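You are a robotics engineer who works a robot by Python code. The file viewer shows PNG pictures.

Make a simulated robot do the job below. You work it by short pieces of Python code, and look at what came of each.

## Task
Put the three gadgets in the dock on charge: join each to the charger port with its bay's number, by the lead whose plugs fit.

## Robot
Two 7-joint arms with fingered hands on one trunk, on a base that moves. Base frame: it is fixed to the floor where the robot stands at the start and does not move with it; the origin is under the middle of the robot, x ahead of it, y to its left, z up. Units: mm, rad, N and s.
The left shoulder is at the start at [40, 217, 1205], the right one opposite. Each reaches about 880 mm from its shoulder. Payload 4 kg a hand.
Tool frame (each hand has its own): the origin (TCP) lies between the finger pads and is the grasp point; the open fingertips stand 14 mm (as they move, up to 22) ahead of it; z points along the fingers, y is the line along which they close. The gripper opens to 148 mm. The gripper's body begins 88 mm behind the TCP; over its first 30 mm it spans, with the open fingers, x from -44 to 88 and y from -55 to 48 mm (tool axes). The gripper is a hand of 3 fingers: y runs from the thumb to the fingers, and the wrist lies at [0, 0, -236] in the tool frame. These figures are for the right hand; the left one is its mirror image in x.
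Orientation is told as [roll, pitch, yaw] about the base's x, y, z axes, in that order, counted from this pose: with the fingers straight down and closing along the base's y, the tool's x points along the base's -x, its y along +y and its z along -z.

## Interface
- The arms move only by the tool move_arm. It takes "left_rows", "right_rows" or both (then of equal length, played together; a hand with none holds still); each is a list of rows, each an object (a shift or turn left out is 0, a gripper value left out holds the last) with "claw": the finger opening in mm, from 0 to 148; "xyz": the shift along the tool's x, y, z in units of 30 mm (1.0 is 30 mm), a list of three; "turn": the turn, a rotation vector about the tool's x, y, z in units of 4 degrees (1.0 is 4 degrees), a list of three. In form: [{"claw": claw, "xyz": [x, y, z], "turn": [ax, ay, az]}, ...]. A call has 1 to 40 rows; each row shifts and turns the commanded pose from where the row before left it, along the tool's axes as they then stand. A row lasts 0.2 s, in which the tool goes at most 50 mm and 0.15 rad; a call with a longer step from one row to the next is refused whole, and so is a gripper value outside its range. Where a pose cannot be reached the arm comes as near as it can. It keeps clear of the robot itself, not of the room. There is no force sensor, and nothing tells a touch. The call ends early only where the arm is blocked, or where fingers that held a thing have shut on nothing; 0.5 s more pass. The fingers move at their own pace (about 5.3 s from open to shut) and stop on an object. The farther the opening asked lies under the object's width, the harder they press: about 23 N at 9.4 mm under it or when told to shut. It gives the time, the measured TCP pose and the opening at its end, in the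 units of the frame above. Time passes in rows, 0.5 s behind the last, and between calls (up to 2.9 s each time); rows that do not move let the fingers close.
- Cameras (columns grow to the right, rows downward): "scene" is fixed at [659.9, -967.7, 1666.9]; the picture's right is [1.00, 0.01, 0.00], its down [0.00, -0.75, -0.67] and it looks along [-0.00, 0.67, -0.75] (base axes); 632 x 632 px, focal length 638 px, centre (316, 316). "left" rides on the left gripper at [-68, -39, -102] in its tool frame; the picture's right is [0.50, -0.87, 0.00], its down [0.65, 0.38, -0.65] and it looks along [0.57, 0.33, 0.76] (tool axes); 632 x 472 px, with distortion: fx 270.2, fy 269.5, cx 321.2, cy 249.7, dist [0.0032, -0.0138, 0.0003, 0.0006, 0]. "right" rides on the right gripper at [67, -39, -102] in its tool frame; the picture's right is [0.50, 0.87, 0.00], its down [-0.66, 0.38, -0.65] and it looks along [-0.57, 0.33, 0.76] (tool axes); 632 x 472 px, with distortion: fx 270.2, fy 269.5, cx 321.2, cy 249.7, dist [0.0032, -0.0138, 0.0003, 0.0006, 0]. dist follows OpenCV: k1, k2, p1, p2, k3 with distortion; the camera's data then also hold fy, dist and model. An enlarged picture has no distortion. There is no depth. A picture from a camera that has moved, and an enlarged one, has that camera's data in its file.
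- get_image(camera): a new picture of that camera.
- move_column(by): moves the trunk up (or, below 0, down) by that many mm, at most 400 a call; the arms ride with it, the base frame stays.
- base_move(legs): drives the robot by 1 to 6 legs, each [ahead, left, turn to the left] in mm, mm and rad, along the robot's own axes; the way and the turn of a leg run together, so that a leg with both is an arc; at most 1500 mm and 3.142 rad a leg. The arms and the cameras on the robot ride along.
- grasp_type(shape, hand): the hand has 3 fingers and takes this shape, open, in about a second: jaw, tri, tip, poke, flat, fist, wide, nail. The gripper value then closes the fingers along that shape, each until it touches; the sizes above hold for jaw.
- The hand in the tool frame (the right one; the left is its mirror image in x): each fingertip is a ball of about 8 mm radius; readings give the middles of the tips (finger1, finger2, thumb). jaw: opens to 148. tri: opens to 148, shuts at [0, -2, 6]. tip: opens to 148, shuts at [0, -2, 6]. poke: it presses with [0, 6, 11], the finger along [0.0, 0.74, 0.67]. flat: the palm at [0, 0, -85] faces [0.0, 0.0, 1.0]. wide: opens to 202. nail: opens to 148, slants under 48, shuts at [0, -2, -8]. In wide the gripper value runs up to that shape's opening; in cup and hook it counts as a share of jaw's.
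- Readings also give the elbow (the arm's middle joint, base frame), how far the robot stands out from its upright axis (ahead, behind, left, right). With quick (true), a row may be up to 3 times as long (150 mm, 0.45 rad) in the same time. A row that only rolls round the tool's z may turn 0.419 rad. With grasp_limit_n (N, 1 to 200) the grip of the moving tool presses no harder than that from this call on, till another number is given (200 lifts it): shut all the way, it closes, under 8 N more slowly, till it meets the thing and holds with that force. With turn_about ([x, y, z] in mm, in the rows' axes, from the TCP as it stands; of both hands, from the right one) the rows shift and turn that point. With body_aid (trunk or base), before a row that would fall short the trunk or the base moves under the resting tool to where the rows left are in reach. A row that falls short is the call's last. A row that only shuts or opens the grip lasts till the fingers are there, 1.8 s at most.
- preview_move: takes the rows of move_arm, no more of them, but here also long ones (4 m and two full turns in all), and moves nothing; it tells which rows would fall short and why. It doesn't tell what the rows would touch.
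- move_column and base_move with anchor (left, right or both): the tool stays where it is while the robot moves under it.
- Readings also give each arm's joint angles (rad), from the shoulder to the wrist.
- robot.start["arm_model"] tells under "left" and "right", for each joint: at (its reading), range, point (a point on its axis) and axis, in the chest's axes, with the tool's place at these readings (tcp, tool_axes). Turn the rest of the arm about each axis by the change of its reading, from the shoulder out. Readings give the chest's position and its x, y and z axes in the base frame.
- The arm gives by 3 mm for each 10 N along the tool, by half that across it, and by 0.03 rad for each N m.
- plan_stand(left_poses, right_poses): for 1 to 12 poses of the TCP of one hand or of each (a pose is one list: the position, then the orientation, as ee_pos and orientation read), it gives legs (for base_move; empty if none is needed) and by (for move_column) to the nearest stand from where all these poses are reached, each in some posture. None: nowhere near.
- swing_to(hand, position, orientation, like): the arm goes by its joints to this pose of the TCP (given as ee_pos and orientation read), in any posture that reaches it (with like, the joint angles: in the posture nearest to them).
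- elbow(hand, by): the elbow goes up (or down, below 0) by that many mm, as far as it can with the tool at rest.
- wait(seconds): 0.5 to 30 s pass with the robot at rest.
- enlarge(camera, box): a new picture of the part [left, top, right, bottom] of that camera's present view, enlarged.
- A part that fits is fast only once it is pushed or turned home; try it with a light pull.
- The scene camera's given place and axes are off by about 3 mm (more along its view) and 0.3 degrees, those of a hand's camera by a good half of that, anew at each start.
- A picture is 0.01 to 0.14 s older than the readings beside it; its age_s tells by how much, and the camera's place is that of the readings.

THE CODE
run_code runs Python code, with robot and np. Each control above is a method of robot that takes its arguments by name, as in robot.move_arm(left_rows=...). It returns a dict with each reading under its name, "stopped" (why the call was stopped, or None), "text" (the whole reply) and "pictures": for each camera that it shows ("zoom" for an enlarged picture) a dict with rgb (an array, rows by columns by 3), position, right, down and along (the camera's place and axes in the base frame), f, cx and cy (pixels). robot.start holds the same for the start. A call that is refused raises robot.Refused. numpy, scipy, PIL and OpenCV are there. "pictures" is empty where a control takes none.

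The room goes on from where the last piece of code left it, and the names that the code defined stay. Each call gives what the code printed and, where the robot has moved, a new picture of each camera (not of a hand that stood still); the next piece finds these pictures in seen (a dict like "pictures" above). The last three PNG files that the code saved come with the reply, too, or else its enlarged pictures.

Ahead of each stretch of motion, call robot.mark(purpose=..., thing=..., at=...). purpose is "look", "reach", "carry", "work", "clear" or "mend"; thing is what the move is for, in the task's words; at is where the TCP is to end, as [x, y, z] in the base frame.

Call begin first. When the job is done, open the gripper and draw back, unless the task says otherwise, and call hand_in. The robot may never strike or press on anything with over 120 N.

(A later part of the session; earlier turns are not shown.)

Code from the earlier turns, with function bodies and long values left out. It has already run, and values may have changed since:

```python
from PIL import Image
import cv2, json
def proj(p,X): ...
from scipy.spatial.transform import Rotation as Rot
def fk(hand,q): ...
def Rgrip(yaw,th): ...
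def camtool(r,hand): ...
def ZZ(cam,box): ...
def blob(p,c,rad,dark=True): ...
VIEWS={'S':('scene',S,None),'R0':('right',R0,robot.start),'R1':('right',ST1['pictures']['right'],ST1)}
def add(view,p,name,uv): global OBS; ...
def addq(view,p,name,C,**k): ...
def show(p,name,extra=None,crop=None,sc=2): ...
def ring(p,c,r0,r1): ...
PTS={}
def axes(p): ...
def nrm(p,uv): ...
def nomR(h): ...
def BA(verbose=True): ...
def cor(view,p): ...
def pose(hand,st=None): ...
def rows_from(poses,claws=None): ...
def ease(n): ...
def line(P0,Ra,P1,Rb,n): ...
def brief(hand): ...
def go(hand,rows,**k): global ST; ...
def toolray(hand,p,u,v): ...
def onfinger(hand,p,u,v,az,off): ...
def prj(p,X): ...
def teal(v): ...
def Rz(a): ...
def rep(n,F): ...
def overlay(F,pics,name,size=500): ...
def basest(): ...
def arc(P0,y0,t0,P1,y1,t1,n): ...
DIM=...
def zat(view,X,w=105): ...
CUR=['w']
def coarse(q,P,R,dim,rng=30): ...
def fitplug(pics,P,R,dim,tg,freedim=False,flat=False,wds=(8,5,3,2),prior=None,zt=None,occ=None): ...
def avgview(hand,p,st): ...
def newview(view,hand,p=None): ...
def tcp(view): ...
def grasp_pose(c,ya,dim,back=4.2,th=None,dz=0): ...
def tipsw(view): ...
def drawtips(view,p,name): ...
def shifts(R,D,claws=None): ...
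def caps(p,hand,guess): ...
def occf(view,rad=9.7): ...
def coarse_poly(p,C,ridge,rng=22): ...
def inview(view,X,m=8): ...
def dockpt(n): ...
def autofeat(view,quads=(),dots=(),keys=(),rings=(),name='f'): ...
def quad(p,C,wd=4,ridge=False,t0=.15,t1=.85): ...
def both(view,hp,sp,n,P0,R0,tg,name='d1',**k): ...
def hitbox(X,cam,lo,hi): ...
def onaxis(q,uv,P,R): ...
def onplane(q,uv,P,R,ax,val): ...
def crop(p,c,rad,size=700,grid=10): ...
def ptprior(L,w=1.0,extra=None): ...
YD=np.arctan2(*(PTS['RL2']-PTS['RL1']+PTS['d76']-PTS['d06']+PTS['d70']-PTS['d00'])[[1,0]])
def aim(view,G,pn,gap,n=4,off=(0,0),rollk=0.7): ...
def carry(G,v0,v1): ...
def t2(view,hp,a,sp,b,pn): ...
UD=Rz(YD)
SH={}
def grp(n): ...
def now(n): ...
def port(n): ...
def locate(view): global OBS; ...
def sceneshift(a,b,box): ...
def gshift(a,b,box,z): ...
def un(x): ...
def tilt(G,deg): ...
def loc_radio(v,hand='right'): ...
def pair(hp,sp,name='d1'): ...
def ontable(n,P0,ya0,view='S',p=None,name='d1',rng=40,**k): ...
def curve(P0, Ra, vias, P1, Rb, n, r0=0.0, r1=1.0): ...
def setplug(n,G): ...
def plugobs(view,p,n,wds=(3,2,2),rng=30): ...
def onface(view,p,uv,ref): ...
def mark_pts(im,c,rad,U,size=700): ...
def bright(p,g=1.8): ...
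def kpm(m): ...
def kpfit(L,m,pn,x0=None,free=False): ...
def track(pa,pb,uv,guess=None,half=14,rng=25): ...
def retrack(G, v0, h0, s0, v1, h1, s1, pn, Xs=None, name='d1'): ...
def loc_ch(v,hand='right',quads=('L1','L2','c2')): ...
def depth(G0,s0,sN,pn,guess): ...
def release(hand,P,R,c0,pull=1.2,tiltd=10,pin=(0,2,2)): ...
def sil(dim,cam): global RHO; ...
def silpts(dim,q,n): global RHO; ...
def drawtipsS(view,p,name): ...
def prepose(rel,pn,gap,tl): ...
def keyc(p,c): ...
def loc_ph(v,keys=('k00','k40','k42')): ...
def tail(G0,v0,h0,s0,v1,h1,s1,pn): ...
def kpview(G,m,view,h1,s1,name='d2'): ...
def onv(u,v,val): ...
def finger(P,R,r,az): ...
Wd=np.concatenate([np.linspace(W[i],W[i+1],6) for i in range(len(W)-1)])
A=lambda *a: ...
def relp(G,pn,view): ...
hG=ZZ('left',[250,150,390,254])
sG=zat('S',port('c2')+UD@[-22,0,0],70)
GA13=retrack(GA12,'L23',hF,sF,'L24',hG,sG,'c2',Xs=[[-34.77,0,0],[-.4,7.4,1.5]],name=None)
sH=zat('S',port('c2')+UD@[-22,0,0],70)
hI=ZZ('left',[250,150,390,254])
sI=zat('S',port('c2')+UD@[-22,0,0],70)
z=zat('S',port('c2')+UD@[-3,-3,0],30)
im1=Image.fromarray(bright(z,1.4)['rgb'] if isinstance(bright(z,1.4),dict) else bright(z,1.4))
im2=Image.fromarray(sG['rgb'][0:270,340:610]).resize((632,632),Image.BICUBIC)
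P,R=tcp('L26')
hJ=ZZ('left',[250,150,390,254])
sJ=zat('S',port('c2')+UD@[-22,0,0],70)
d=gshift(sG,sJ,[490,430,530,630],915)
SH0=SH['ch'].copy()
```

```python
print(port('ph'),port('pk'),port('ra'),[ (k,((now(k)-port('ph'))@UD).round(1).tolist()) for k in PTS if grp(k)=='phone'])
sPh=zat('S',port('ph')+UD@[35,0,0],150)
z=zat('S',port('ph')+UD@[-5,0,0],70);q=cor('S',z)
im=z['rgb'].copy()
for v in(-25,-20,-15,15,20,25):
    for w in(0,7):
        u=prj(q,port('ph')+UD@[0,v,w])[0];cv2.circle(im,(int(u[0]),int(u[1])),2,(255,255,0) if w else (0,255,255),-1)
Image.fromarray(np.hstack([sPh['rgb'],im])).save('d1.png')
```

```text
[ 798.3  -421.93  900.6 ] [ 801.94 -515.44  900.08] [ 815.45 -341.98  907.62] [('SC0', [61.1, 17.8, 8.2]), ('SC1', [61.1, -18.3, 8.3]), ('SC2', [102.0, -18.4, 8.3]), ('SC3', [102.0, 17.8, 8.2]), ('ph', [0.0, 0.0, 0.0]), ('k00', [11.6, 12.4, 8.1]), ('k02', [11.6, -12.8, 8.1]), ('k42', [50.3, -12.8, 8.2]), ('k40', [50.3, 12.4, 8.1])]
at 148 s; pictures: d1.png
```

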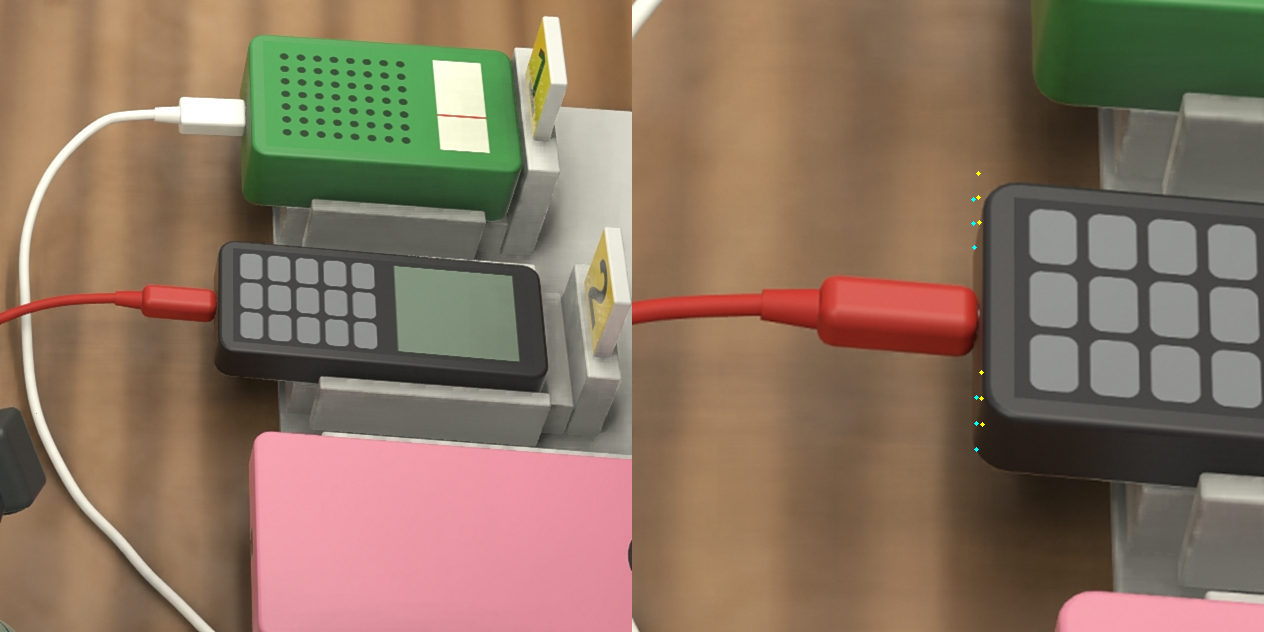

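```python
def letgo(P,R,steps,pin=(0,7,6)):
    pin=np.array(pin,float);X=P+R@pin;ps=[(P,R)]
    for d,a in steps:
        X=X+UD@d;Rn=Rot.from_rotvec(-UD[:,1]*np.radians(a)).as_matrix()@R;ps.append((X-Rn@pin,Rn))
    return ps
P,R=tcp('L27')
ps1=letgo(P,R,[([-1.2,0,.2],2),([-.3,0,.8],4.5),([-.5,0,1.5],6),([-1,0,2.5],6),([-3,0,5],5),([-5,0,9],4),([-6,1,12],2.5)])
cl1=[None,26,26,26,26,26,26]
Rp=Rgrip(YD,np.radians(47));Pp=port('ph')+UD@[-8-6,0,5]-Rp@[0,9,6]
Pa,Ra=ps1[-1]
ps2=curve(Pa,Ra,[Pa+UD@[-8,10,22],Pp+UD@[-14,-10,55],Pp+UD@[-14,0,25]],Pp,Rp,15,0,.7)
for (P_,R_) in ps1+ps2[1:]:
    F=np.concatenate([finger(P_,R_,21,a) for a in np.radians([150,30,-90])])
    Wc=np.concatenate([Wd,np.linspace(port('c1'),Wd[0],8)]);Rb=np.linspace(port('ph'),port('ph')+UD@[-60,0,-4],20)
    print(P_.round(0),'white %.0f red %.0f'%(np.linalg.norm(F[:,None]-Wc[None],axis=2).min(),np.linalg.norm(F[:,None]-Rb[None],axis=2).min()))
print(robot.preview_move(left_rows=rows_from(ps1+ps2[1:]))['text'])
```

```text
[ 769. -639.  914.] white 9 red 181
[ 768. -639.  914.] white 9 red 181
[ 767. -639.  915.] white 9 red 181
[ 766. -639.  916.] white 9 red 181
[ 765. -639.  919.] white 11 red 181
[ 763. -639.  924.] white 16 red 182
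[ 758. -638.  933.] white 25 red 184
[ 752. -637.  945.] white 36 red 187
[ 751. -634.  948.] white 38 red 185
[ 751. -625.  952.] white 39 red 178
[ 752. -610.  956.] white 43 red 165
[ 753. -588.  959.] white 45 red 146
[ 756. -561.  960.] white 51 red 123
[ 759. -532.  961.] white 64 red 98
[ 763. -502.  959.] white 83 red 74
[ 766. -476.  956.] white 103 red 56
[ 770. -455.  951.] white 120 red 44
[ 773. -440.  945.] white 132 red 34
[ 776. -429.  938.] white 139 red 29
[ 779. -424.  932.] white 141 red 25
[ 782. -422.  926.] white 142 red 22
[ 784. -421.  920.] white 141 red 20
[ 786. -421.  916.] white 140 red 19
every row is in reach
left fingertips at the last pose, as now bent (base frame): [[787.0, -408.0, 907.0], [785.0, -435.0, 907.0], [801.0, -422.0, 923.0]]
at 148 s; pictures: scene
```

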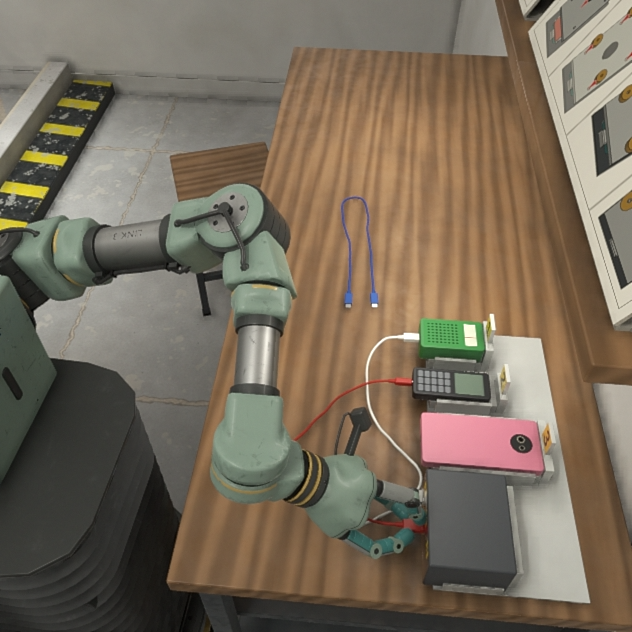

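```python
robot.mark(purpose='clear',thing='wide plug of the red lead',at=ps1[-1][0].tolist())
go('left',rows_from(ps1,cl1))
sK=zat('S',port('c2')-d+UD@[-22,0,0],70)
u0=prj(cor('S',sJ),port('c2')+UD@[-35,-.6,.5])[0];u1,c=track(sJ,sK,u0,None,22,35);d2=gshift(sJ,sK,[490,430,530,630],915)
print('tail moved px',u1-u0,c,'charger',d2,sK['cx'],sJ['cx'])
hK=robot.get_image(camera='left')['pictures']['left'];pair(hK,sK,'d1')
if np.abs(u1-u0)[0]<8 and c>.8:
    robot.mark(purpose='mend',thing='keypad phone in bay 2, dragged forward',at=(Pp+UD@[18,0,-3]).tolist())
    go('left',rows_from(ps2,[23]*15))
    sP0=zat('S',port('ph')+UD@[0,0,0],70)
    newview('L28','left');autofeat('L28',quads=['SC'],keys=['k00','k40'],name='f');locate('L28')
    print(((tipsw('L28')-port('ph'))@UD).round(1));pair(ZZ('left',[200,100,440,279]),sP0,'d2')
```

```text
t 149.5 stop None pos [750.4, -635.9, 944.1] ori [-0.922, 0.006, 1.558] open 25.2 
 tips [[-16.6, 10.2, 6.6], [15.9, 9.9, 4.3], [0.2, -21.5, 6.2]] q [2.051, 0.065, -1.965, 1.749, -2.566, 1.634, 1.442] el [548.9, -365.2, 1181.6] chest [156.2, -530.2, 1025.1]
tail moved px [ 26.62 -32.43] 0.37 charger [-0.99 -0.22  0.  ] -487.5 -487.5
at 150 s; pictures: scene, left, d1.png
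```

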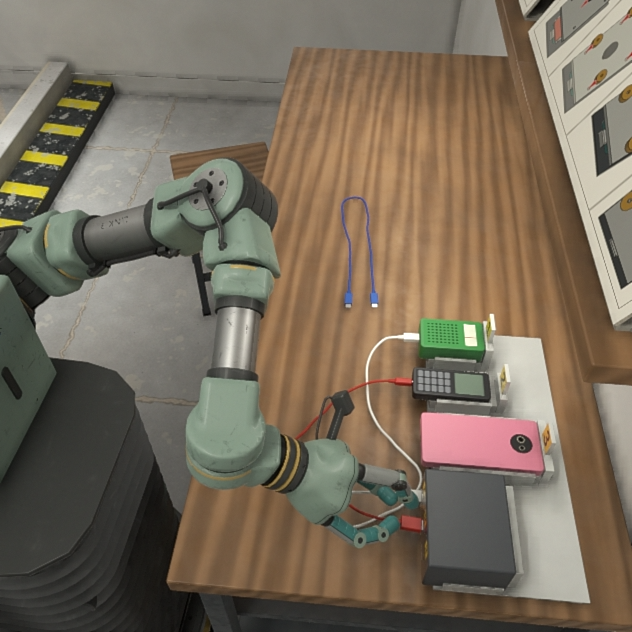

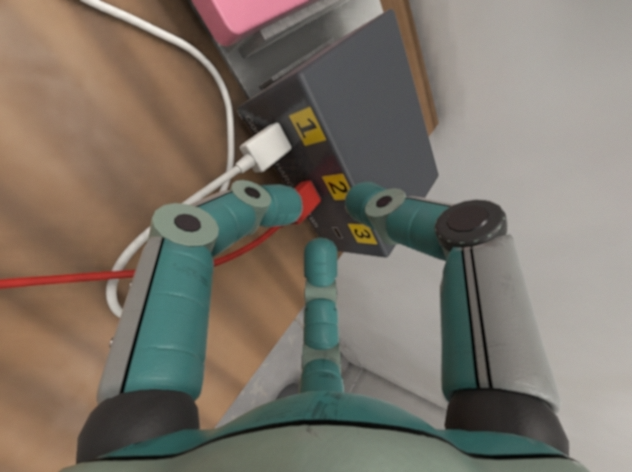

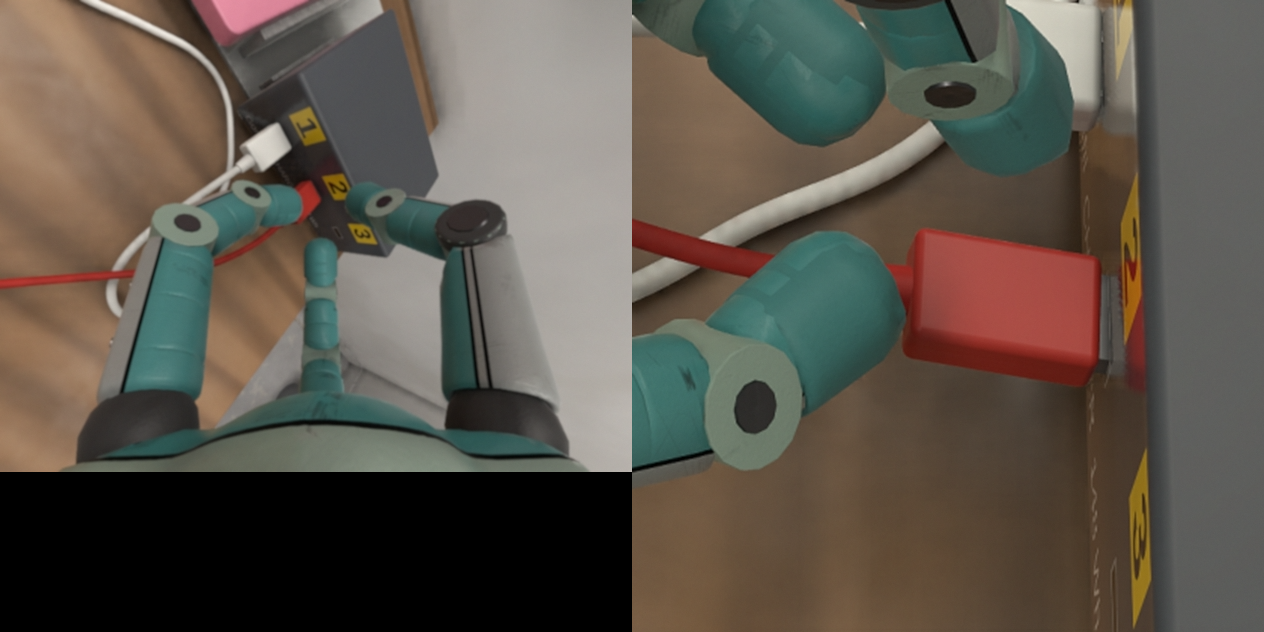

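```python
SH['ch']=SH['ch']+d2
newview('L28','left');autofeat('L28',quads=['L1','L3','c3'],name='f');locate('L28')
hL=zat('L28',port('c2')+UD@[-12,0,0],105);sL=zat('S',port('c2')+UD@[-14,0,0],45)
Rg=UD@Rot.from_euler('xyz',[0,6,-3],degrees=True).as_matrix()
CUR[0]='r';qh,qs=cor('L28',hL),cor('S',sL)
GB=fitplug([qh,qs],port('c2')+UD@[-1.7,0,.3],Rg,DIM['rA'],[9.3,12.1,4.5],wds=(8,6,4,3,2,2),occ=occf('L28',7.5));rep('rA',GB);overlay(GB,[qh,qs],'d2',750);relp(GB,'c2','L28')
pair(hL,sL)
```

```text
locate L28 12 max 1.7 [ 0.18 -1.14  0.21  0.14 -0.98  1.97]
rA [ 789.44 -640.72  903.39] rpy [-0.46  4.03 -7.51] dim [25.6  15.76  8.88] bottom 899.84 rms 0.29 [37, 49] sd [0.03 0.05 0.08 0.31 0.13 0.07]
tip [7.32 0.07 0.23] rpy [-0.46  4.03 -2.94] pinch [[-42.6, 16.4, 26.4], [-40.6, -16.0, 28.1], [-23.8, 1.8, 53.3]]
at 150 s; pictures: f.png, d2.png, d1.png
```

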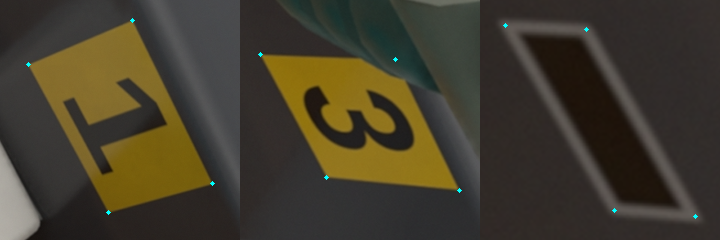

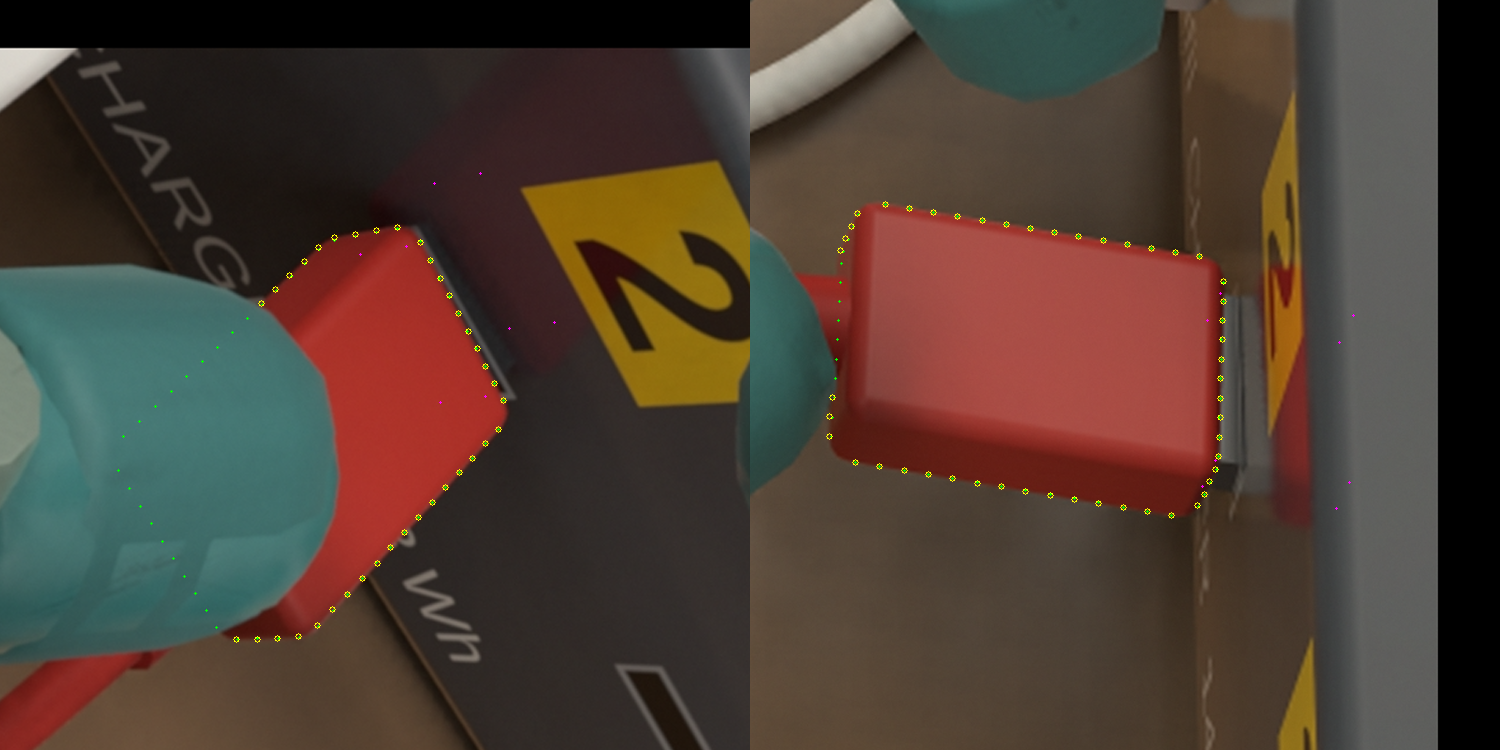

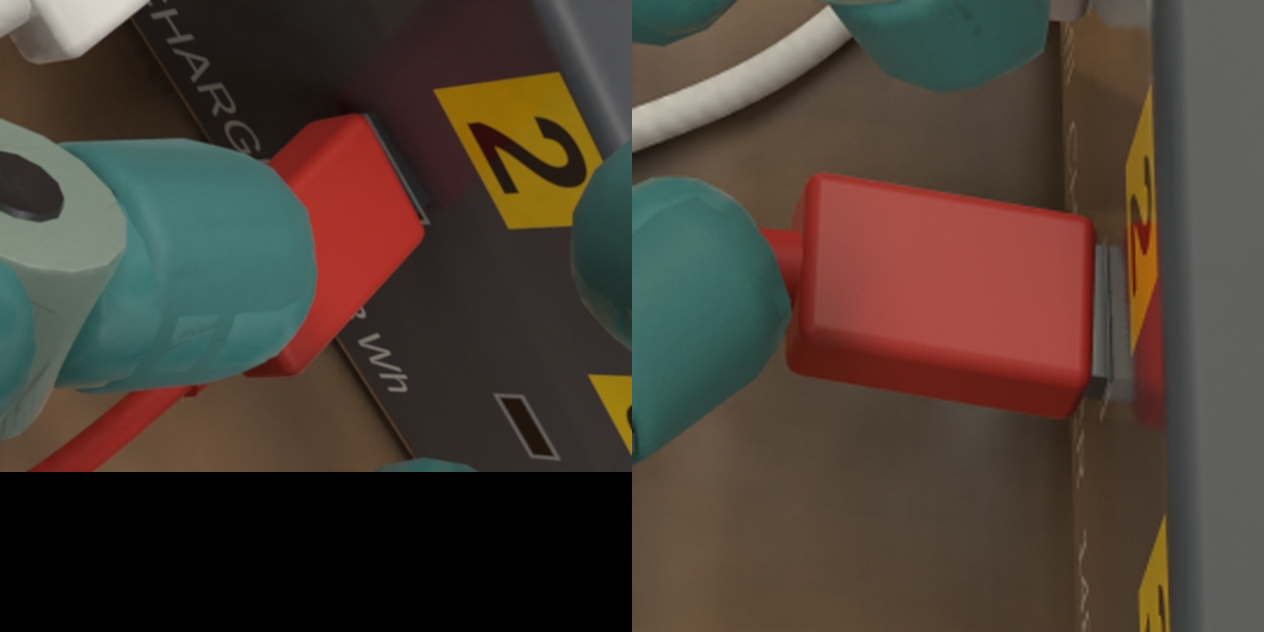

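```python
P0,R0=tcp('L28');Rn=Rgrip(YD,np.radians(52));pin=GB['P']+GB['R']@[-36.5,0,0];Pn=pin-Rn@[0,7.5,6]
print((pin-port('c2'))@UD)
ps=line(P0,R0,Pn,Rn,6)
robot.mark(purpose='mend',thing='wide plug of the red lead, loosened in port 2',at=(Pn+UD@[6,-2,-3]).tolist())
go('left',rows_from(ps,[16]*6))
newview('L29','left');autofeat('L29',quads=['L1'],name='f');locate('L29')
hM=ZZ('left',[250,150,390,254]);sM=zat('S',port('c2')+UD@[-22,0,0],70)
qh,qs=cor('L29',hM),cor('S',sM)
GB1=fitplug([qh,qs],GB['P'],GB['R'],DIM['rA'],[9.3,12.1,4.5],wds=(6,4,3,2,2),occ=occf('L29',7.5));overlay(GB1,[qh,qs],'d2',750);relp(GB1,'c2','L29');print(((tipsw('L29')-port('c2'))@UD).round(1))
```

```text
[-38.31   2.41   3.45]
t 151.4 stop None pos [751.8, -636.3, 914.2] ori [-0.902, 0.003, 1.497] open 14.9 
 tips [[-13.7, 7.9, 6.2], [13.5, 8.5, 6.6], [0.8, -15.5, 6.3]] q [1.993, 0.091, -1.977, 1.778, -2.613, 1.578, 1.45] el [558.9, -361.8, 1165.6] chest [156.5, -530.2, 1025.1]
locate L29 4 max 1.8 [-0.67 -1.03  0.14  0.33 -0.6  -0.31]
tip [ 7.39  0.57 -0.9 ] rpy [ 0.16  4.18 -2.55] pinch [[-38.0, 13.4, -0.6], [-36.6, -13.8, -1.1], [-24.1, -0.3, 18.8]]
[[-39.2  16.    2. ]
 [-39.1 -11.2   1.3]
 [-24.5   1.6  20.3]]
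at 151 s; pictures: scene, left, f.png, d2.png
```

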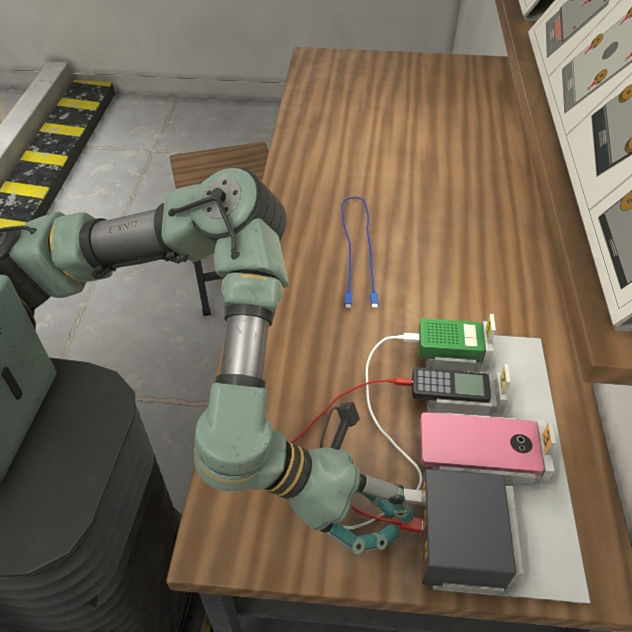

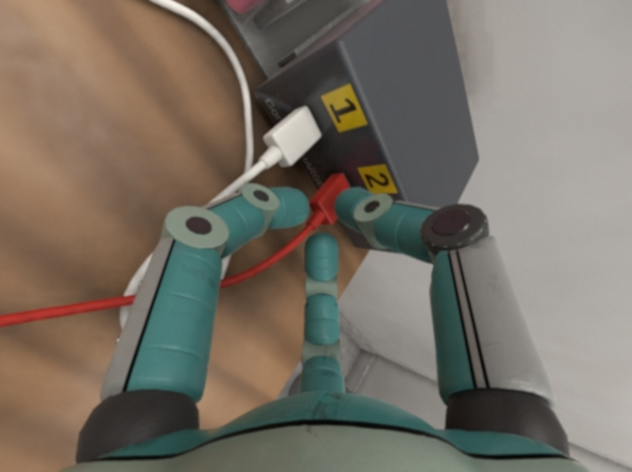

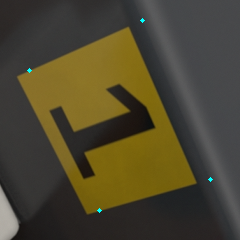

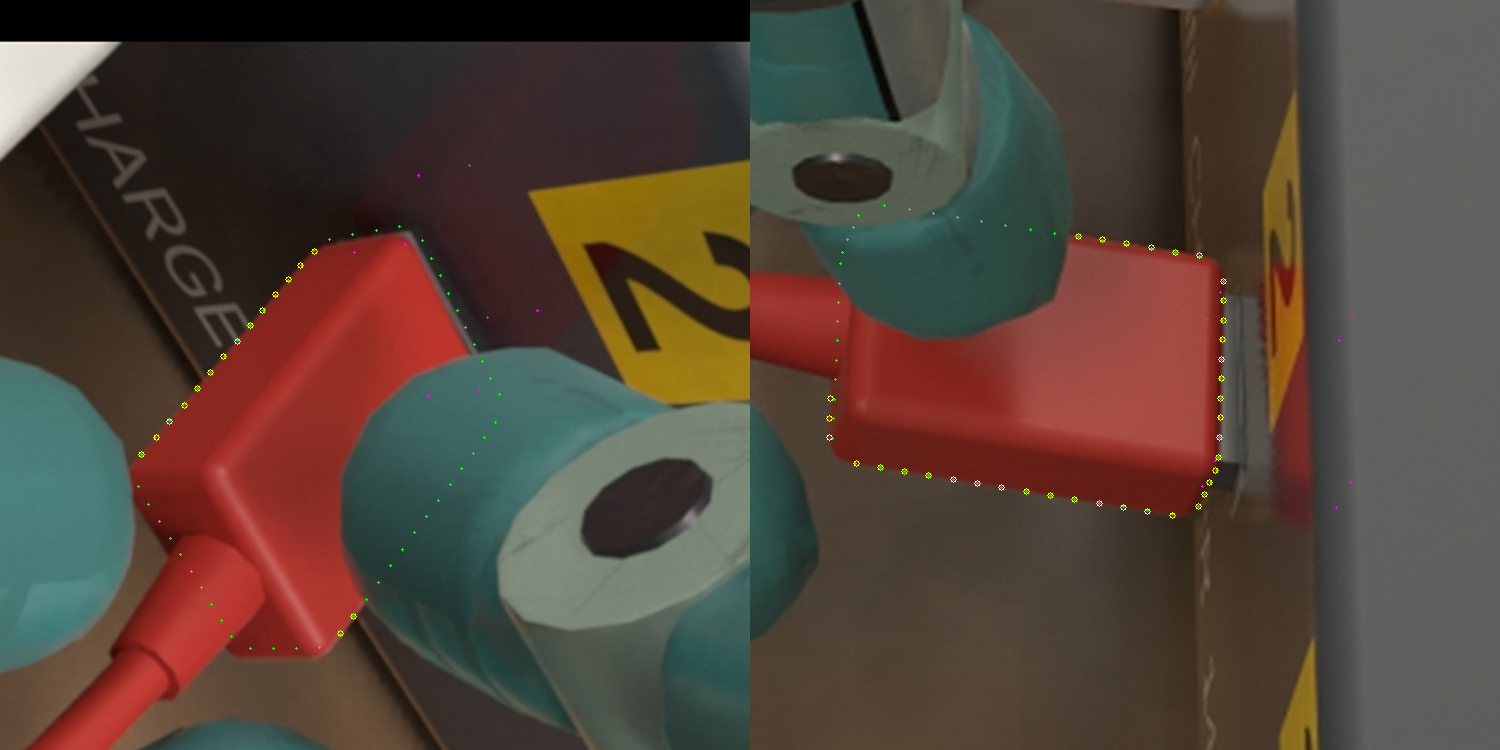

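```python
coarse_poly.__defaults__=(55,)
newview('L29','left');autofeat('L29',quads=['L1','L2'],name='f');locate('L29')
qh,qs=cor('L29',hM),cor('S',sM)
GB1=fitplug([qh,qs],GB['P'],GB['R'],DIM['rA'],[9.3,12.1,4.5],wds=(6,4,3,2,2),occ=occf('L29',7.5));overlay(GB1,[qh,qs],'d2',750);relp(GB1,'c2','L29');print(((tipsw('L29')-port('c2'))@UD).round(1))
```

```text
locate L29 8 max 1.9 [ 0.59 -1.33 -0.12  0.9  -0.67  1.66]
tip [ 7.33  0.26 -0.02] rpy [ 2.02  4.06 -2.44] pinch [[-37.0, 13.6, -0.7], [-35.8, -13.6, -0.4], [-23.1, 0.5, 19.1]]
[[-38.3  15.8   3. ]
 [-38.2 -11.4   2.3]
 [-23.7   1.4  21.4]]
at 151 s; pictures: f.png, d2.png
```

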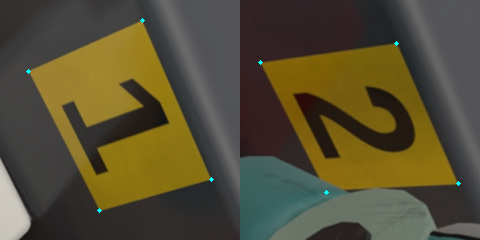

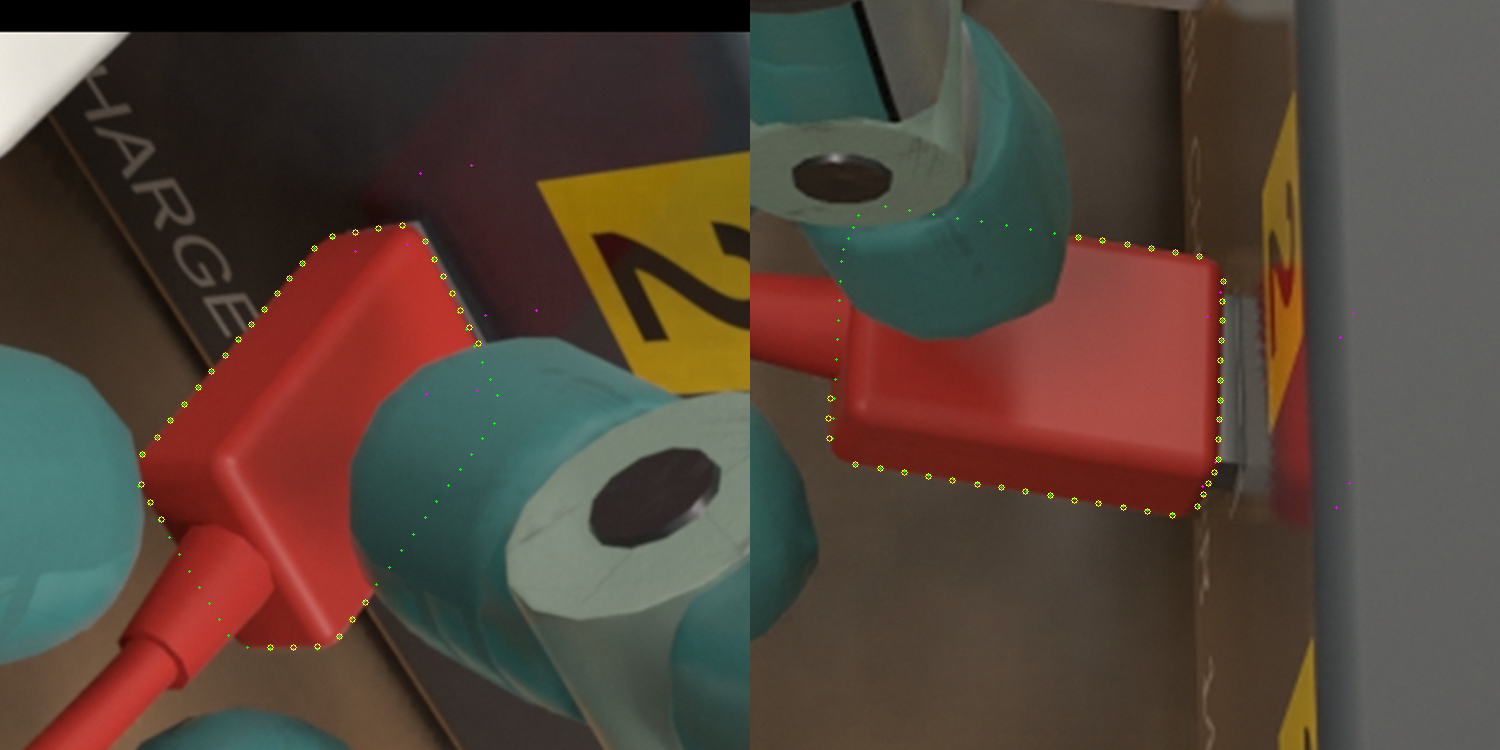

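```python
P,R=tcp('L29')
go('left',shifts(R,[UD@v for v in([1,0,-1.5],[.7,-.7,-1.5],[1.5,-.9,-1.2],[2.2,-.5,-.8],[2.3,0,-.3],[2,0,0])],[11,7,None,None,None,None]),grasp_limit_n=10)
newview('L30','left')
hN=ZZ('left',[250,150,390,254]);sN=zat('S',port('c2')+UD@[-22,0,0],70);print(sN['cx'],sM['cx'])
d=gshift(sM,sN,[490,430,530,630],915);print('charger shift',d);SH['ch']=SH['ch']+d
autofeat('L30',quads=['L1'],name=None);locate('L30')
qh,qs=cor('L30',hN),cor('S',sN)
GB2=fitplug([qh,qs],port('c2')+UD@[-.3,0,0],UD,DIM['rA'],[9.3,12.1,4.5],wds=(8,6,4,3,2,2),occ=occf('L30',7.5));overlay(GB2,[qh,qs],'d2',750);relp(GB2,'c2','L30');pair(hN,sN)
```

```text
t 153.3 stop None pos [758.8, -641.9, 908.9] ori [-0.897, 0.001, 1.494] open 7.0 
 tips [[-10.0, 7.8, 7.4], [10.0, 7.3, 5.6], [-0.3, -11.3, 5.0]] q [1.972, 0.082, -1.979, 1.737, -2.609, 1.559, 1.433] el [560.5, -362.9, 1157.6] chest [155.0, -529.0, 1024.9]
-487.5 -487.5
charger shift [0.98 0.28 0.  ]
locate L30 4 max 1.3 [-0.56 -1.19 -0.42  0.31  0.37 -0.69]
tip [8.44 0.39 0.61] rpy [-1.54 -6.8   2.96] pinch [[-30.2, 9.6, 1.1], [-32.1, -10.4, 2.3], [-18.8, -1.0, 16.0]]
at 153 s; pictures: scene, left, d2.png, d1.png
```

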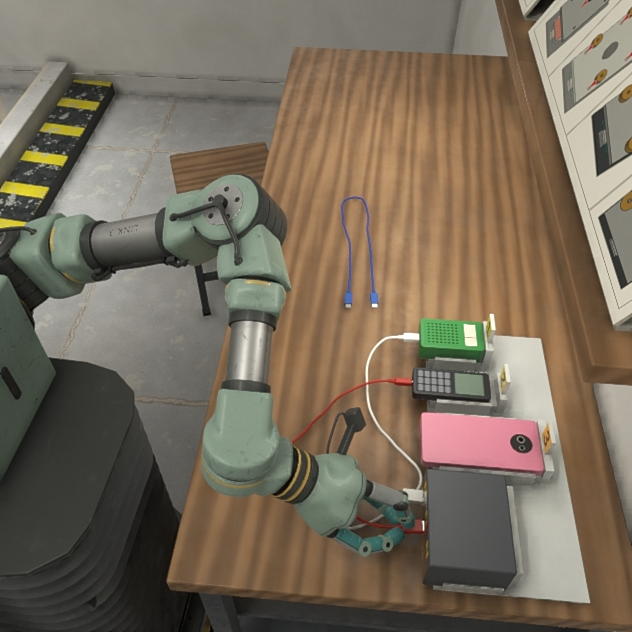

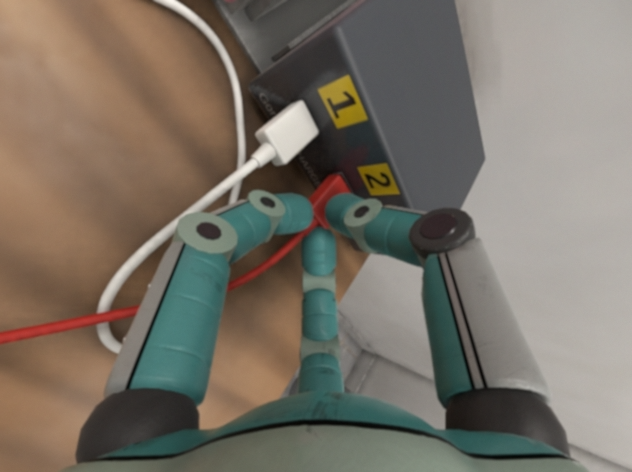

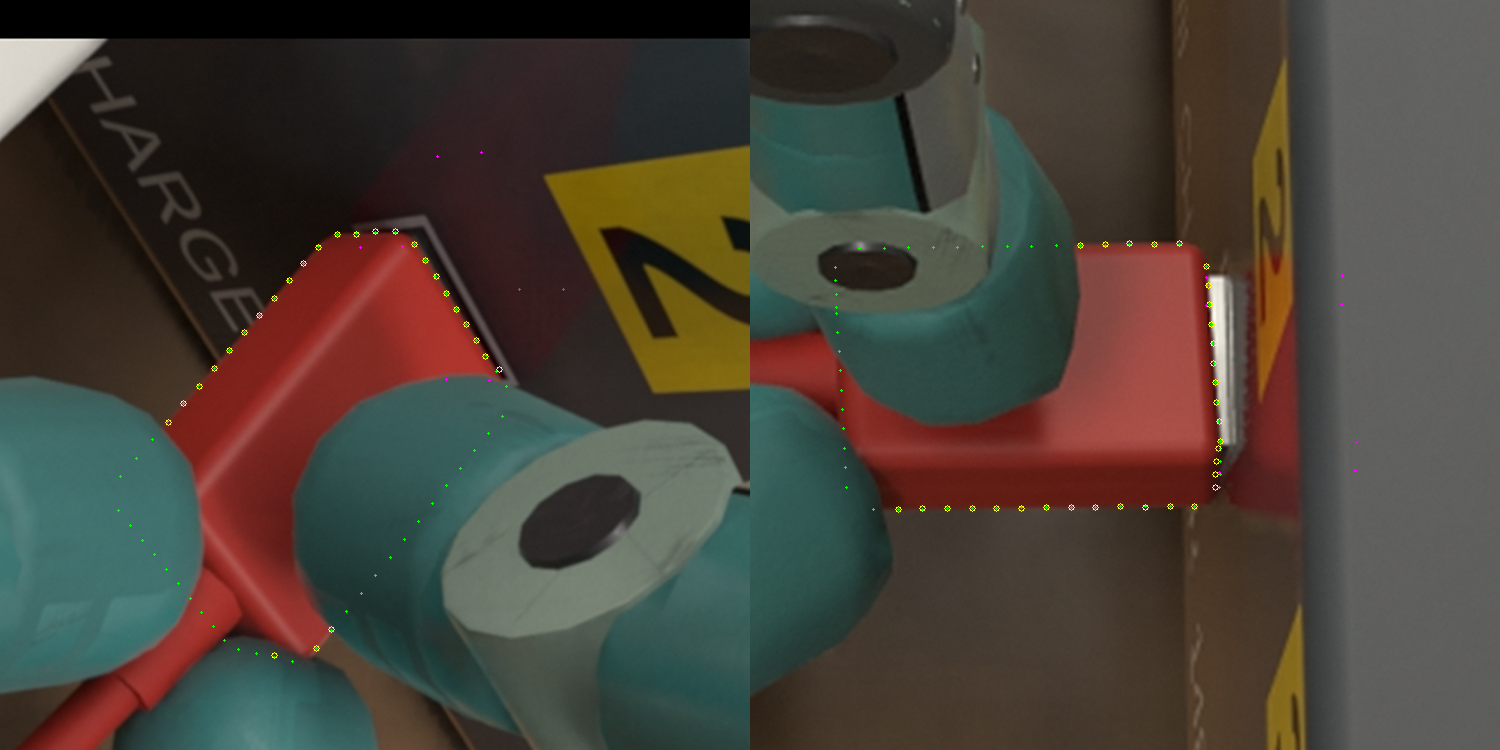

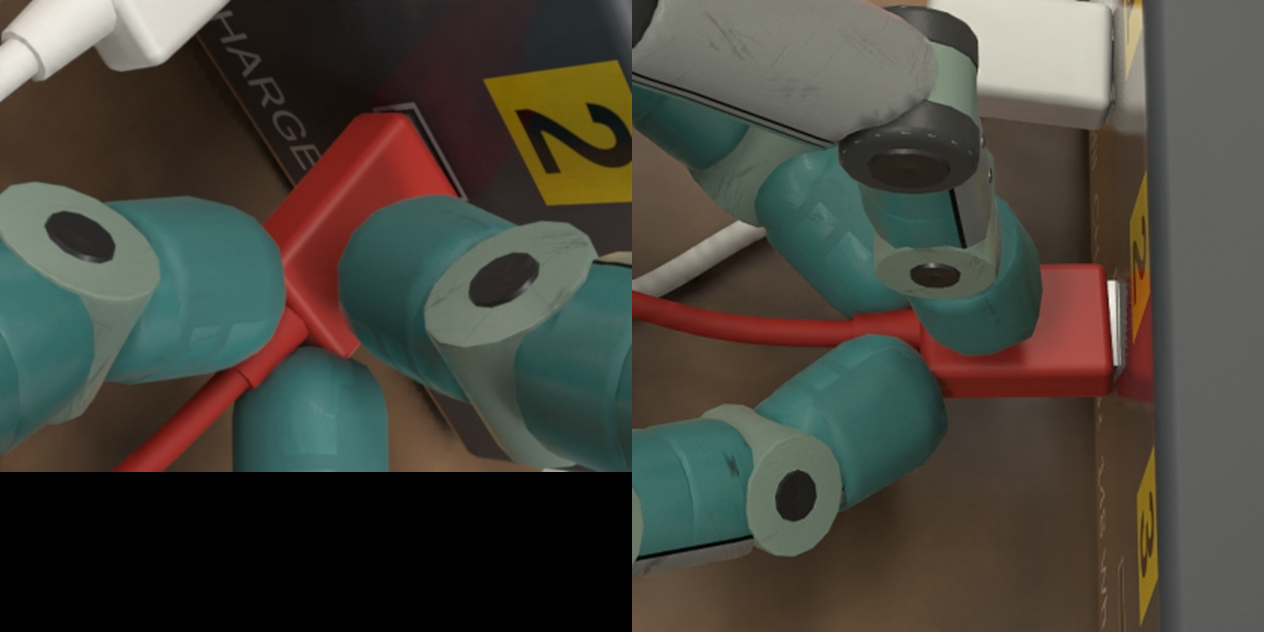

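```python
P,R=tcp('L30')
go('left',shifts(R,[UD@v for v in([.2,.7,1.6],[.6,.7,1.4],[1,.1,.4])]))
def chk(v,sPrev,pn='c2',n='rA',tg=[9.3,12.1,4.5],g0=-.3):
    newview(v,'left')
    h=ZZ('left',[250,150,390,254]);s_=ZZ('scene',BOXC2)
    d=gshift(sPrev,s_,[490,430,530,630],915);print('charger shift',d);SH['ch']=SH['ch']+d
    autofeat(v,quads=['L1','L2'],name=None);locate(v)
    qh,qs=cor(v,h),cor('S',s_)
    G=fitplug([qh,qs],port(pn)+UD@[g0,0,0],UD,DIM[n],tg,wds=(8,6,4,3,2,2),occ=occf(v,7.5));overlay(G,[qh,qs],'d2',750);relp(G,pn,v);return G,h,s_
u=proj(cor('S',VIEWS['S'][1]),port('c2')+UD@[-22.3,0,0]);BOXC2=[round(u[0]-35),round(u[1]-35),round(u[0]-35)+70,round(u[1]-35)+70]
t_=ZZ('scene',BOXC2);print(t_['cx'],t_['cy'],sN['cx'],sN['cy'])
GB3,hO,sO=chk('L31',sN)
```

```text
t 154.1 stop None pos [760.3, -639.7, 911.0] ori [-0.897, 0.001, 1.492] open 7.3 
 tips [[-9.7, 5.1, 5.4], [9.7, 6.1, 6.4], [-0.3, -11.3, 5.0]] q [1.976, 0.087, -1.976, 1.738, -2.606, 1.557, 1.428] el [562.6, -361.2, 1160.8] chest [155.0, -529.0, 1024.9]
-496.6 -1571.0 -487.5 -1571.0
charger shift [ 0.01 -0.01  0.  ]
locate L31 8 max 1.6 [-0.03 -0.44  0.07  0.28  0.34 -0.46]
tip [9.35 0.09 0.41] rpy [ 0.05 -0.26 -0.09] pinch [[-30.8, 8.9, 1.7], [-30.6, -10.5, 0.3], [-20.8, -0.4, 14.7]]
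at 154 s; pictures: scene, d2.png
```

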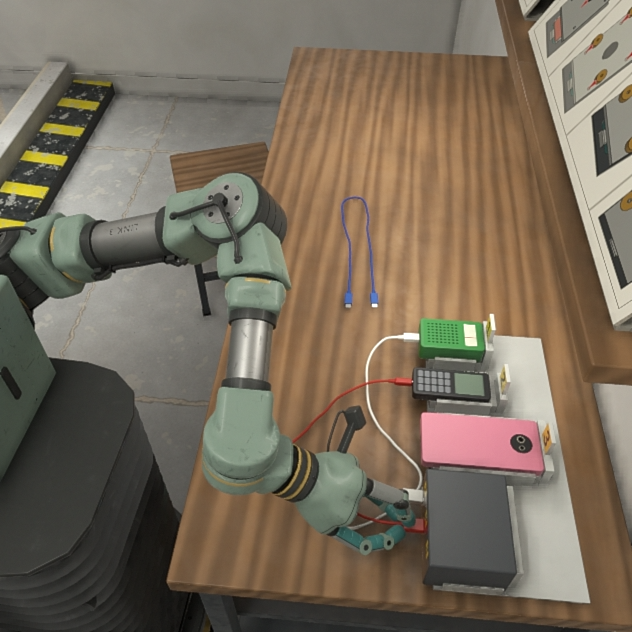

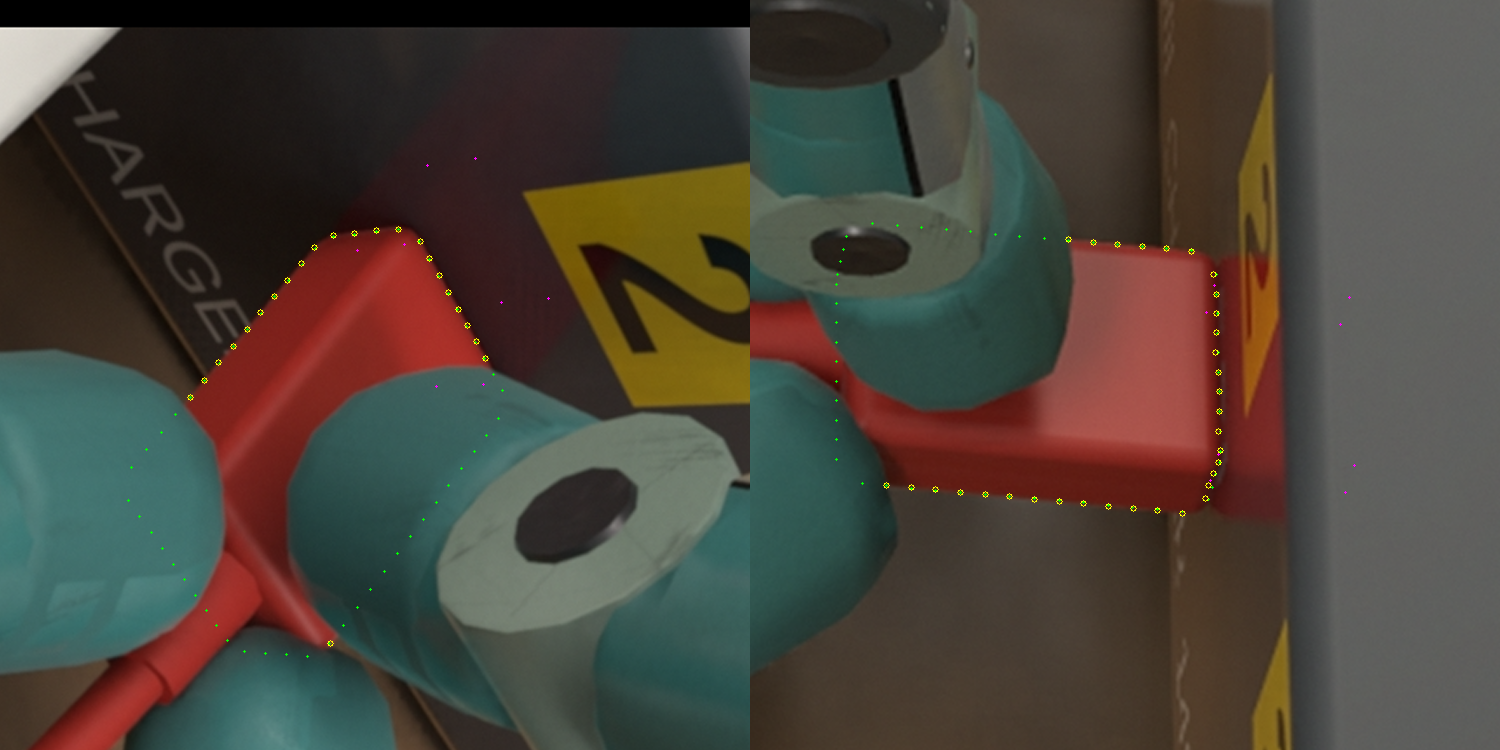

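```python
P,R=tcp('L31')
robot.mark(purpose='work',thing='light pull on the wide plug of the red lead',at=(P+UD@[-4.5,0,0]).tolist())
go('left',shifts(R,[UD@v for v in([-2.3,0,0],[-2.2,0,0])]))
GB4,hP,sP=chk('L32',sO)
hw=zat('L32',port('c1')+UD@[-12,0,0],105);sw=zat('S',port('c1')+UD@[-12,0,0],40);CUR[0]='w';qh,qs=cor('L32',hw),cor('S',sw)
GW=fitplug([qh,qs],port('c1')+UD@[-.1,0,0],UD,DIM['wA'],[9.3,12.1,4.5],wds=(6,4,3,2,2),occ=occf('L32',7.5));overlay(GW,[qh,qs],'d1',750);relp(GW,'c1','L32');CUR[0]='r'
```

```text
t 155.1 stop None pos [758.5, -638.1, 911.5] ori [-0.898, 0.004, 1.494] open 6.9 
 tips [[-10.0, 5.2, 5.6], [9.4, 4.6, 6.4], [-0.3, -11.3, 5.0]] q [1.977, 0.086, -1.977, 1.745, -2.609, 1.564, 1.433] el [559.3, -360.2, 1160.1] chest [155.4, -529.9, 1025.8]
charger shift [0. 0. 0.]
locate L32 8 max 1.6 [ 0.07 -0.61  0.63  0.46 -0.42  0.4 ]
tip [ 9.34 -0.02  0.6 ] rpy [-0.44  0.13 -0.18] pinch [[-31.9, 9.4, 1.4], [-30.7, -10.0, 1.3], [-22.0, -0.3, 14.7]]
tip [ 9.03 -0.18  0.21] rpy [ 2.83 -0.33 -2.29] pinch [[-30.2, -29.7, 3.3], [-28.3, -49.1, 4.3], [-19.9, -38.3, 17.0]]
at 155 s; pictures: scene, d2.png, d1.png
```

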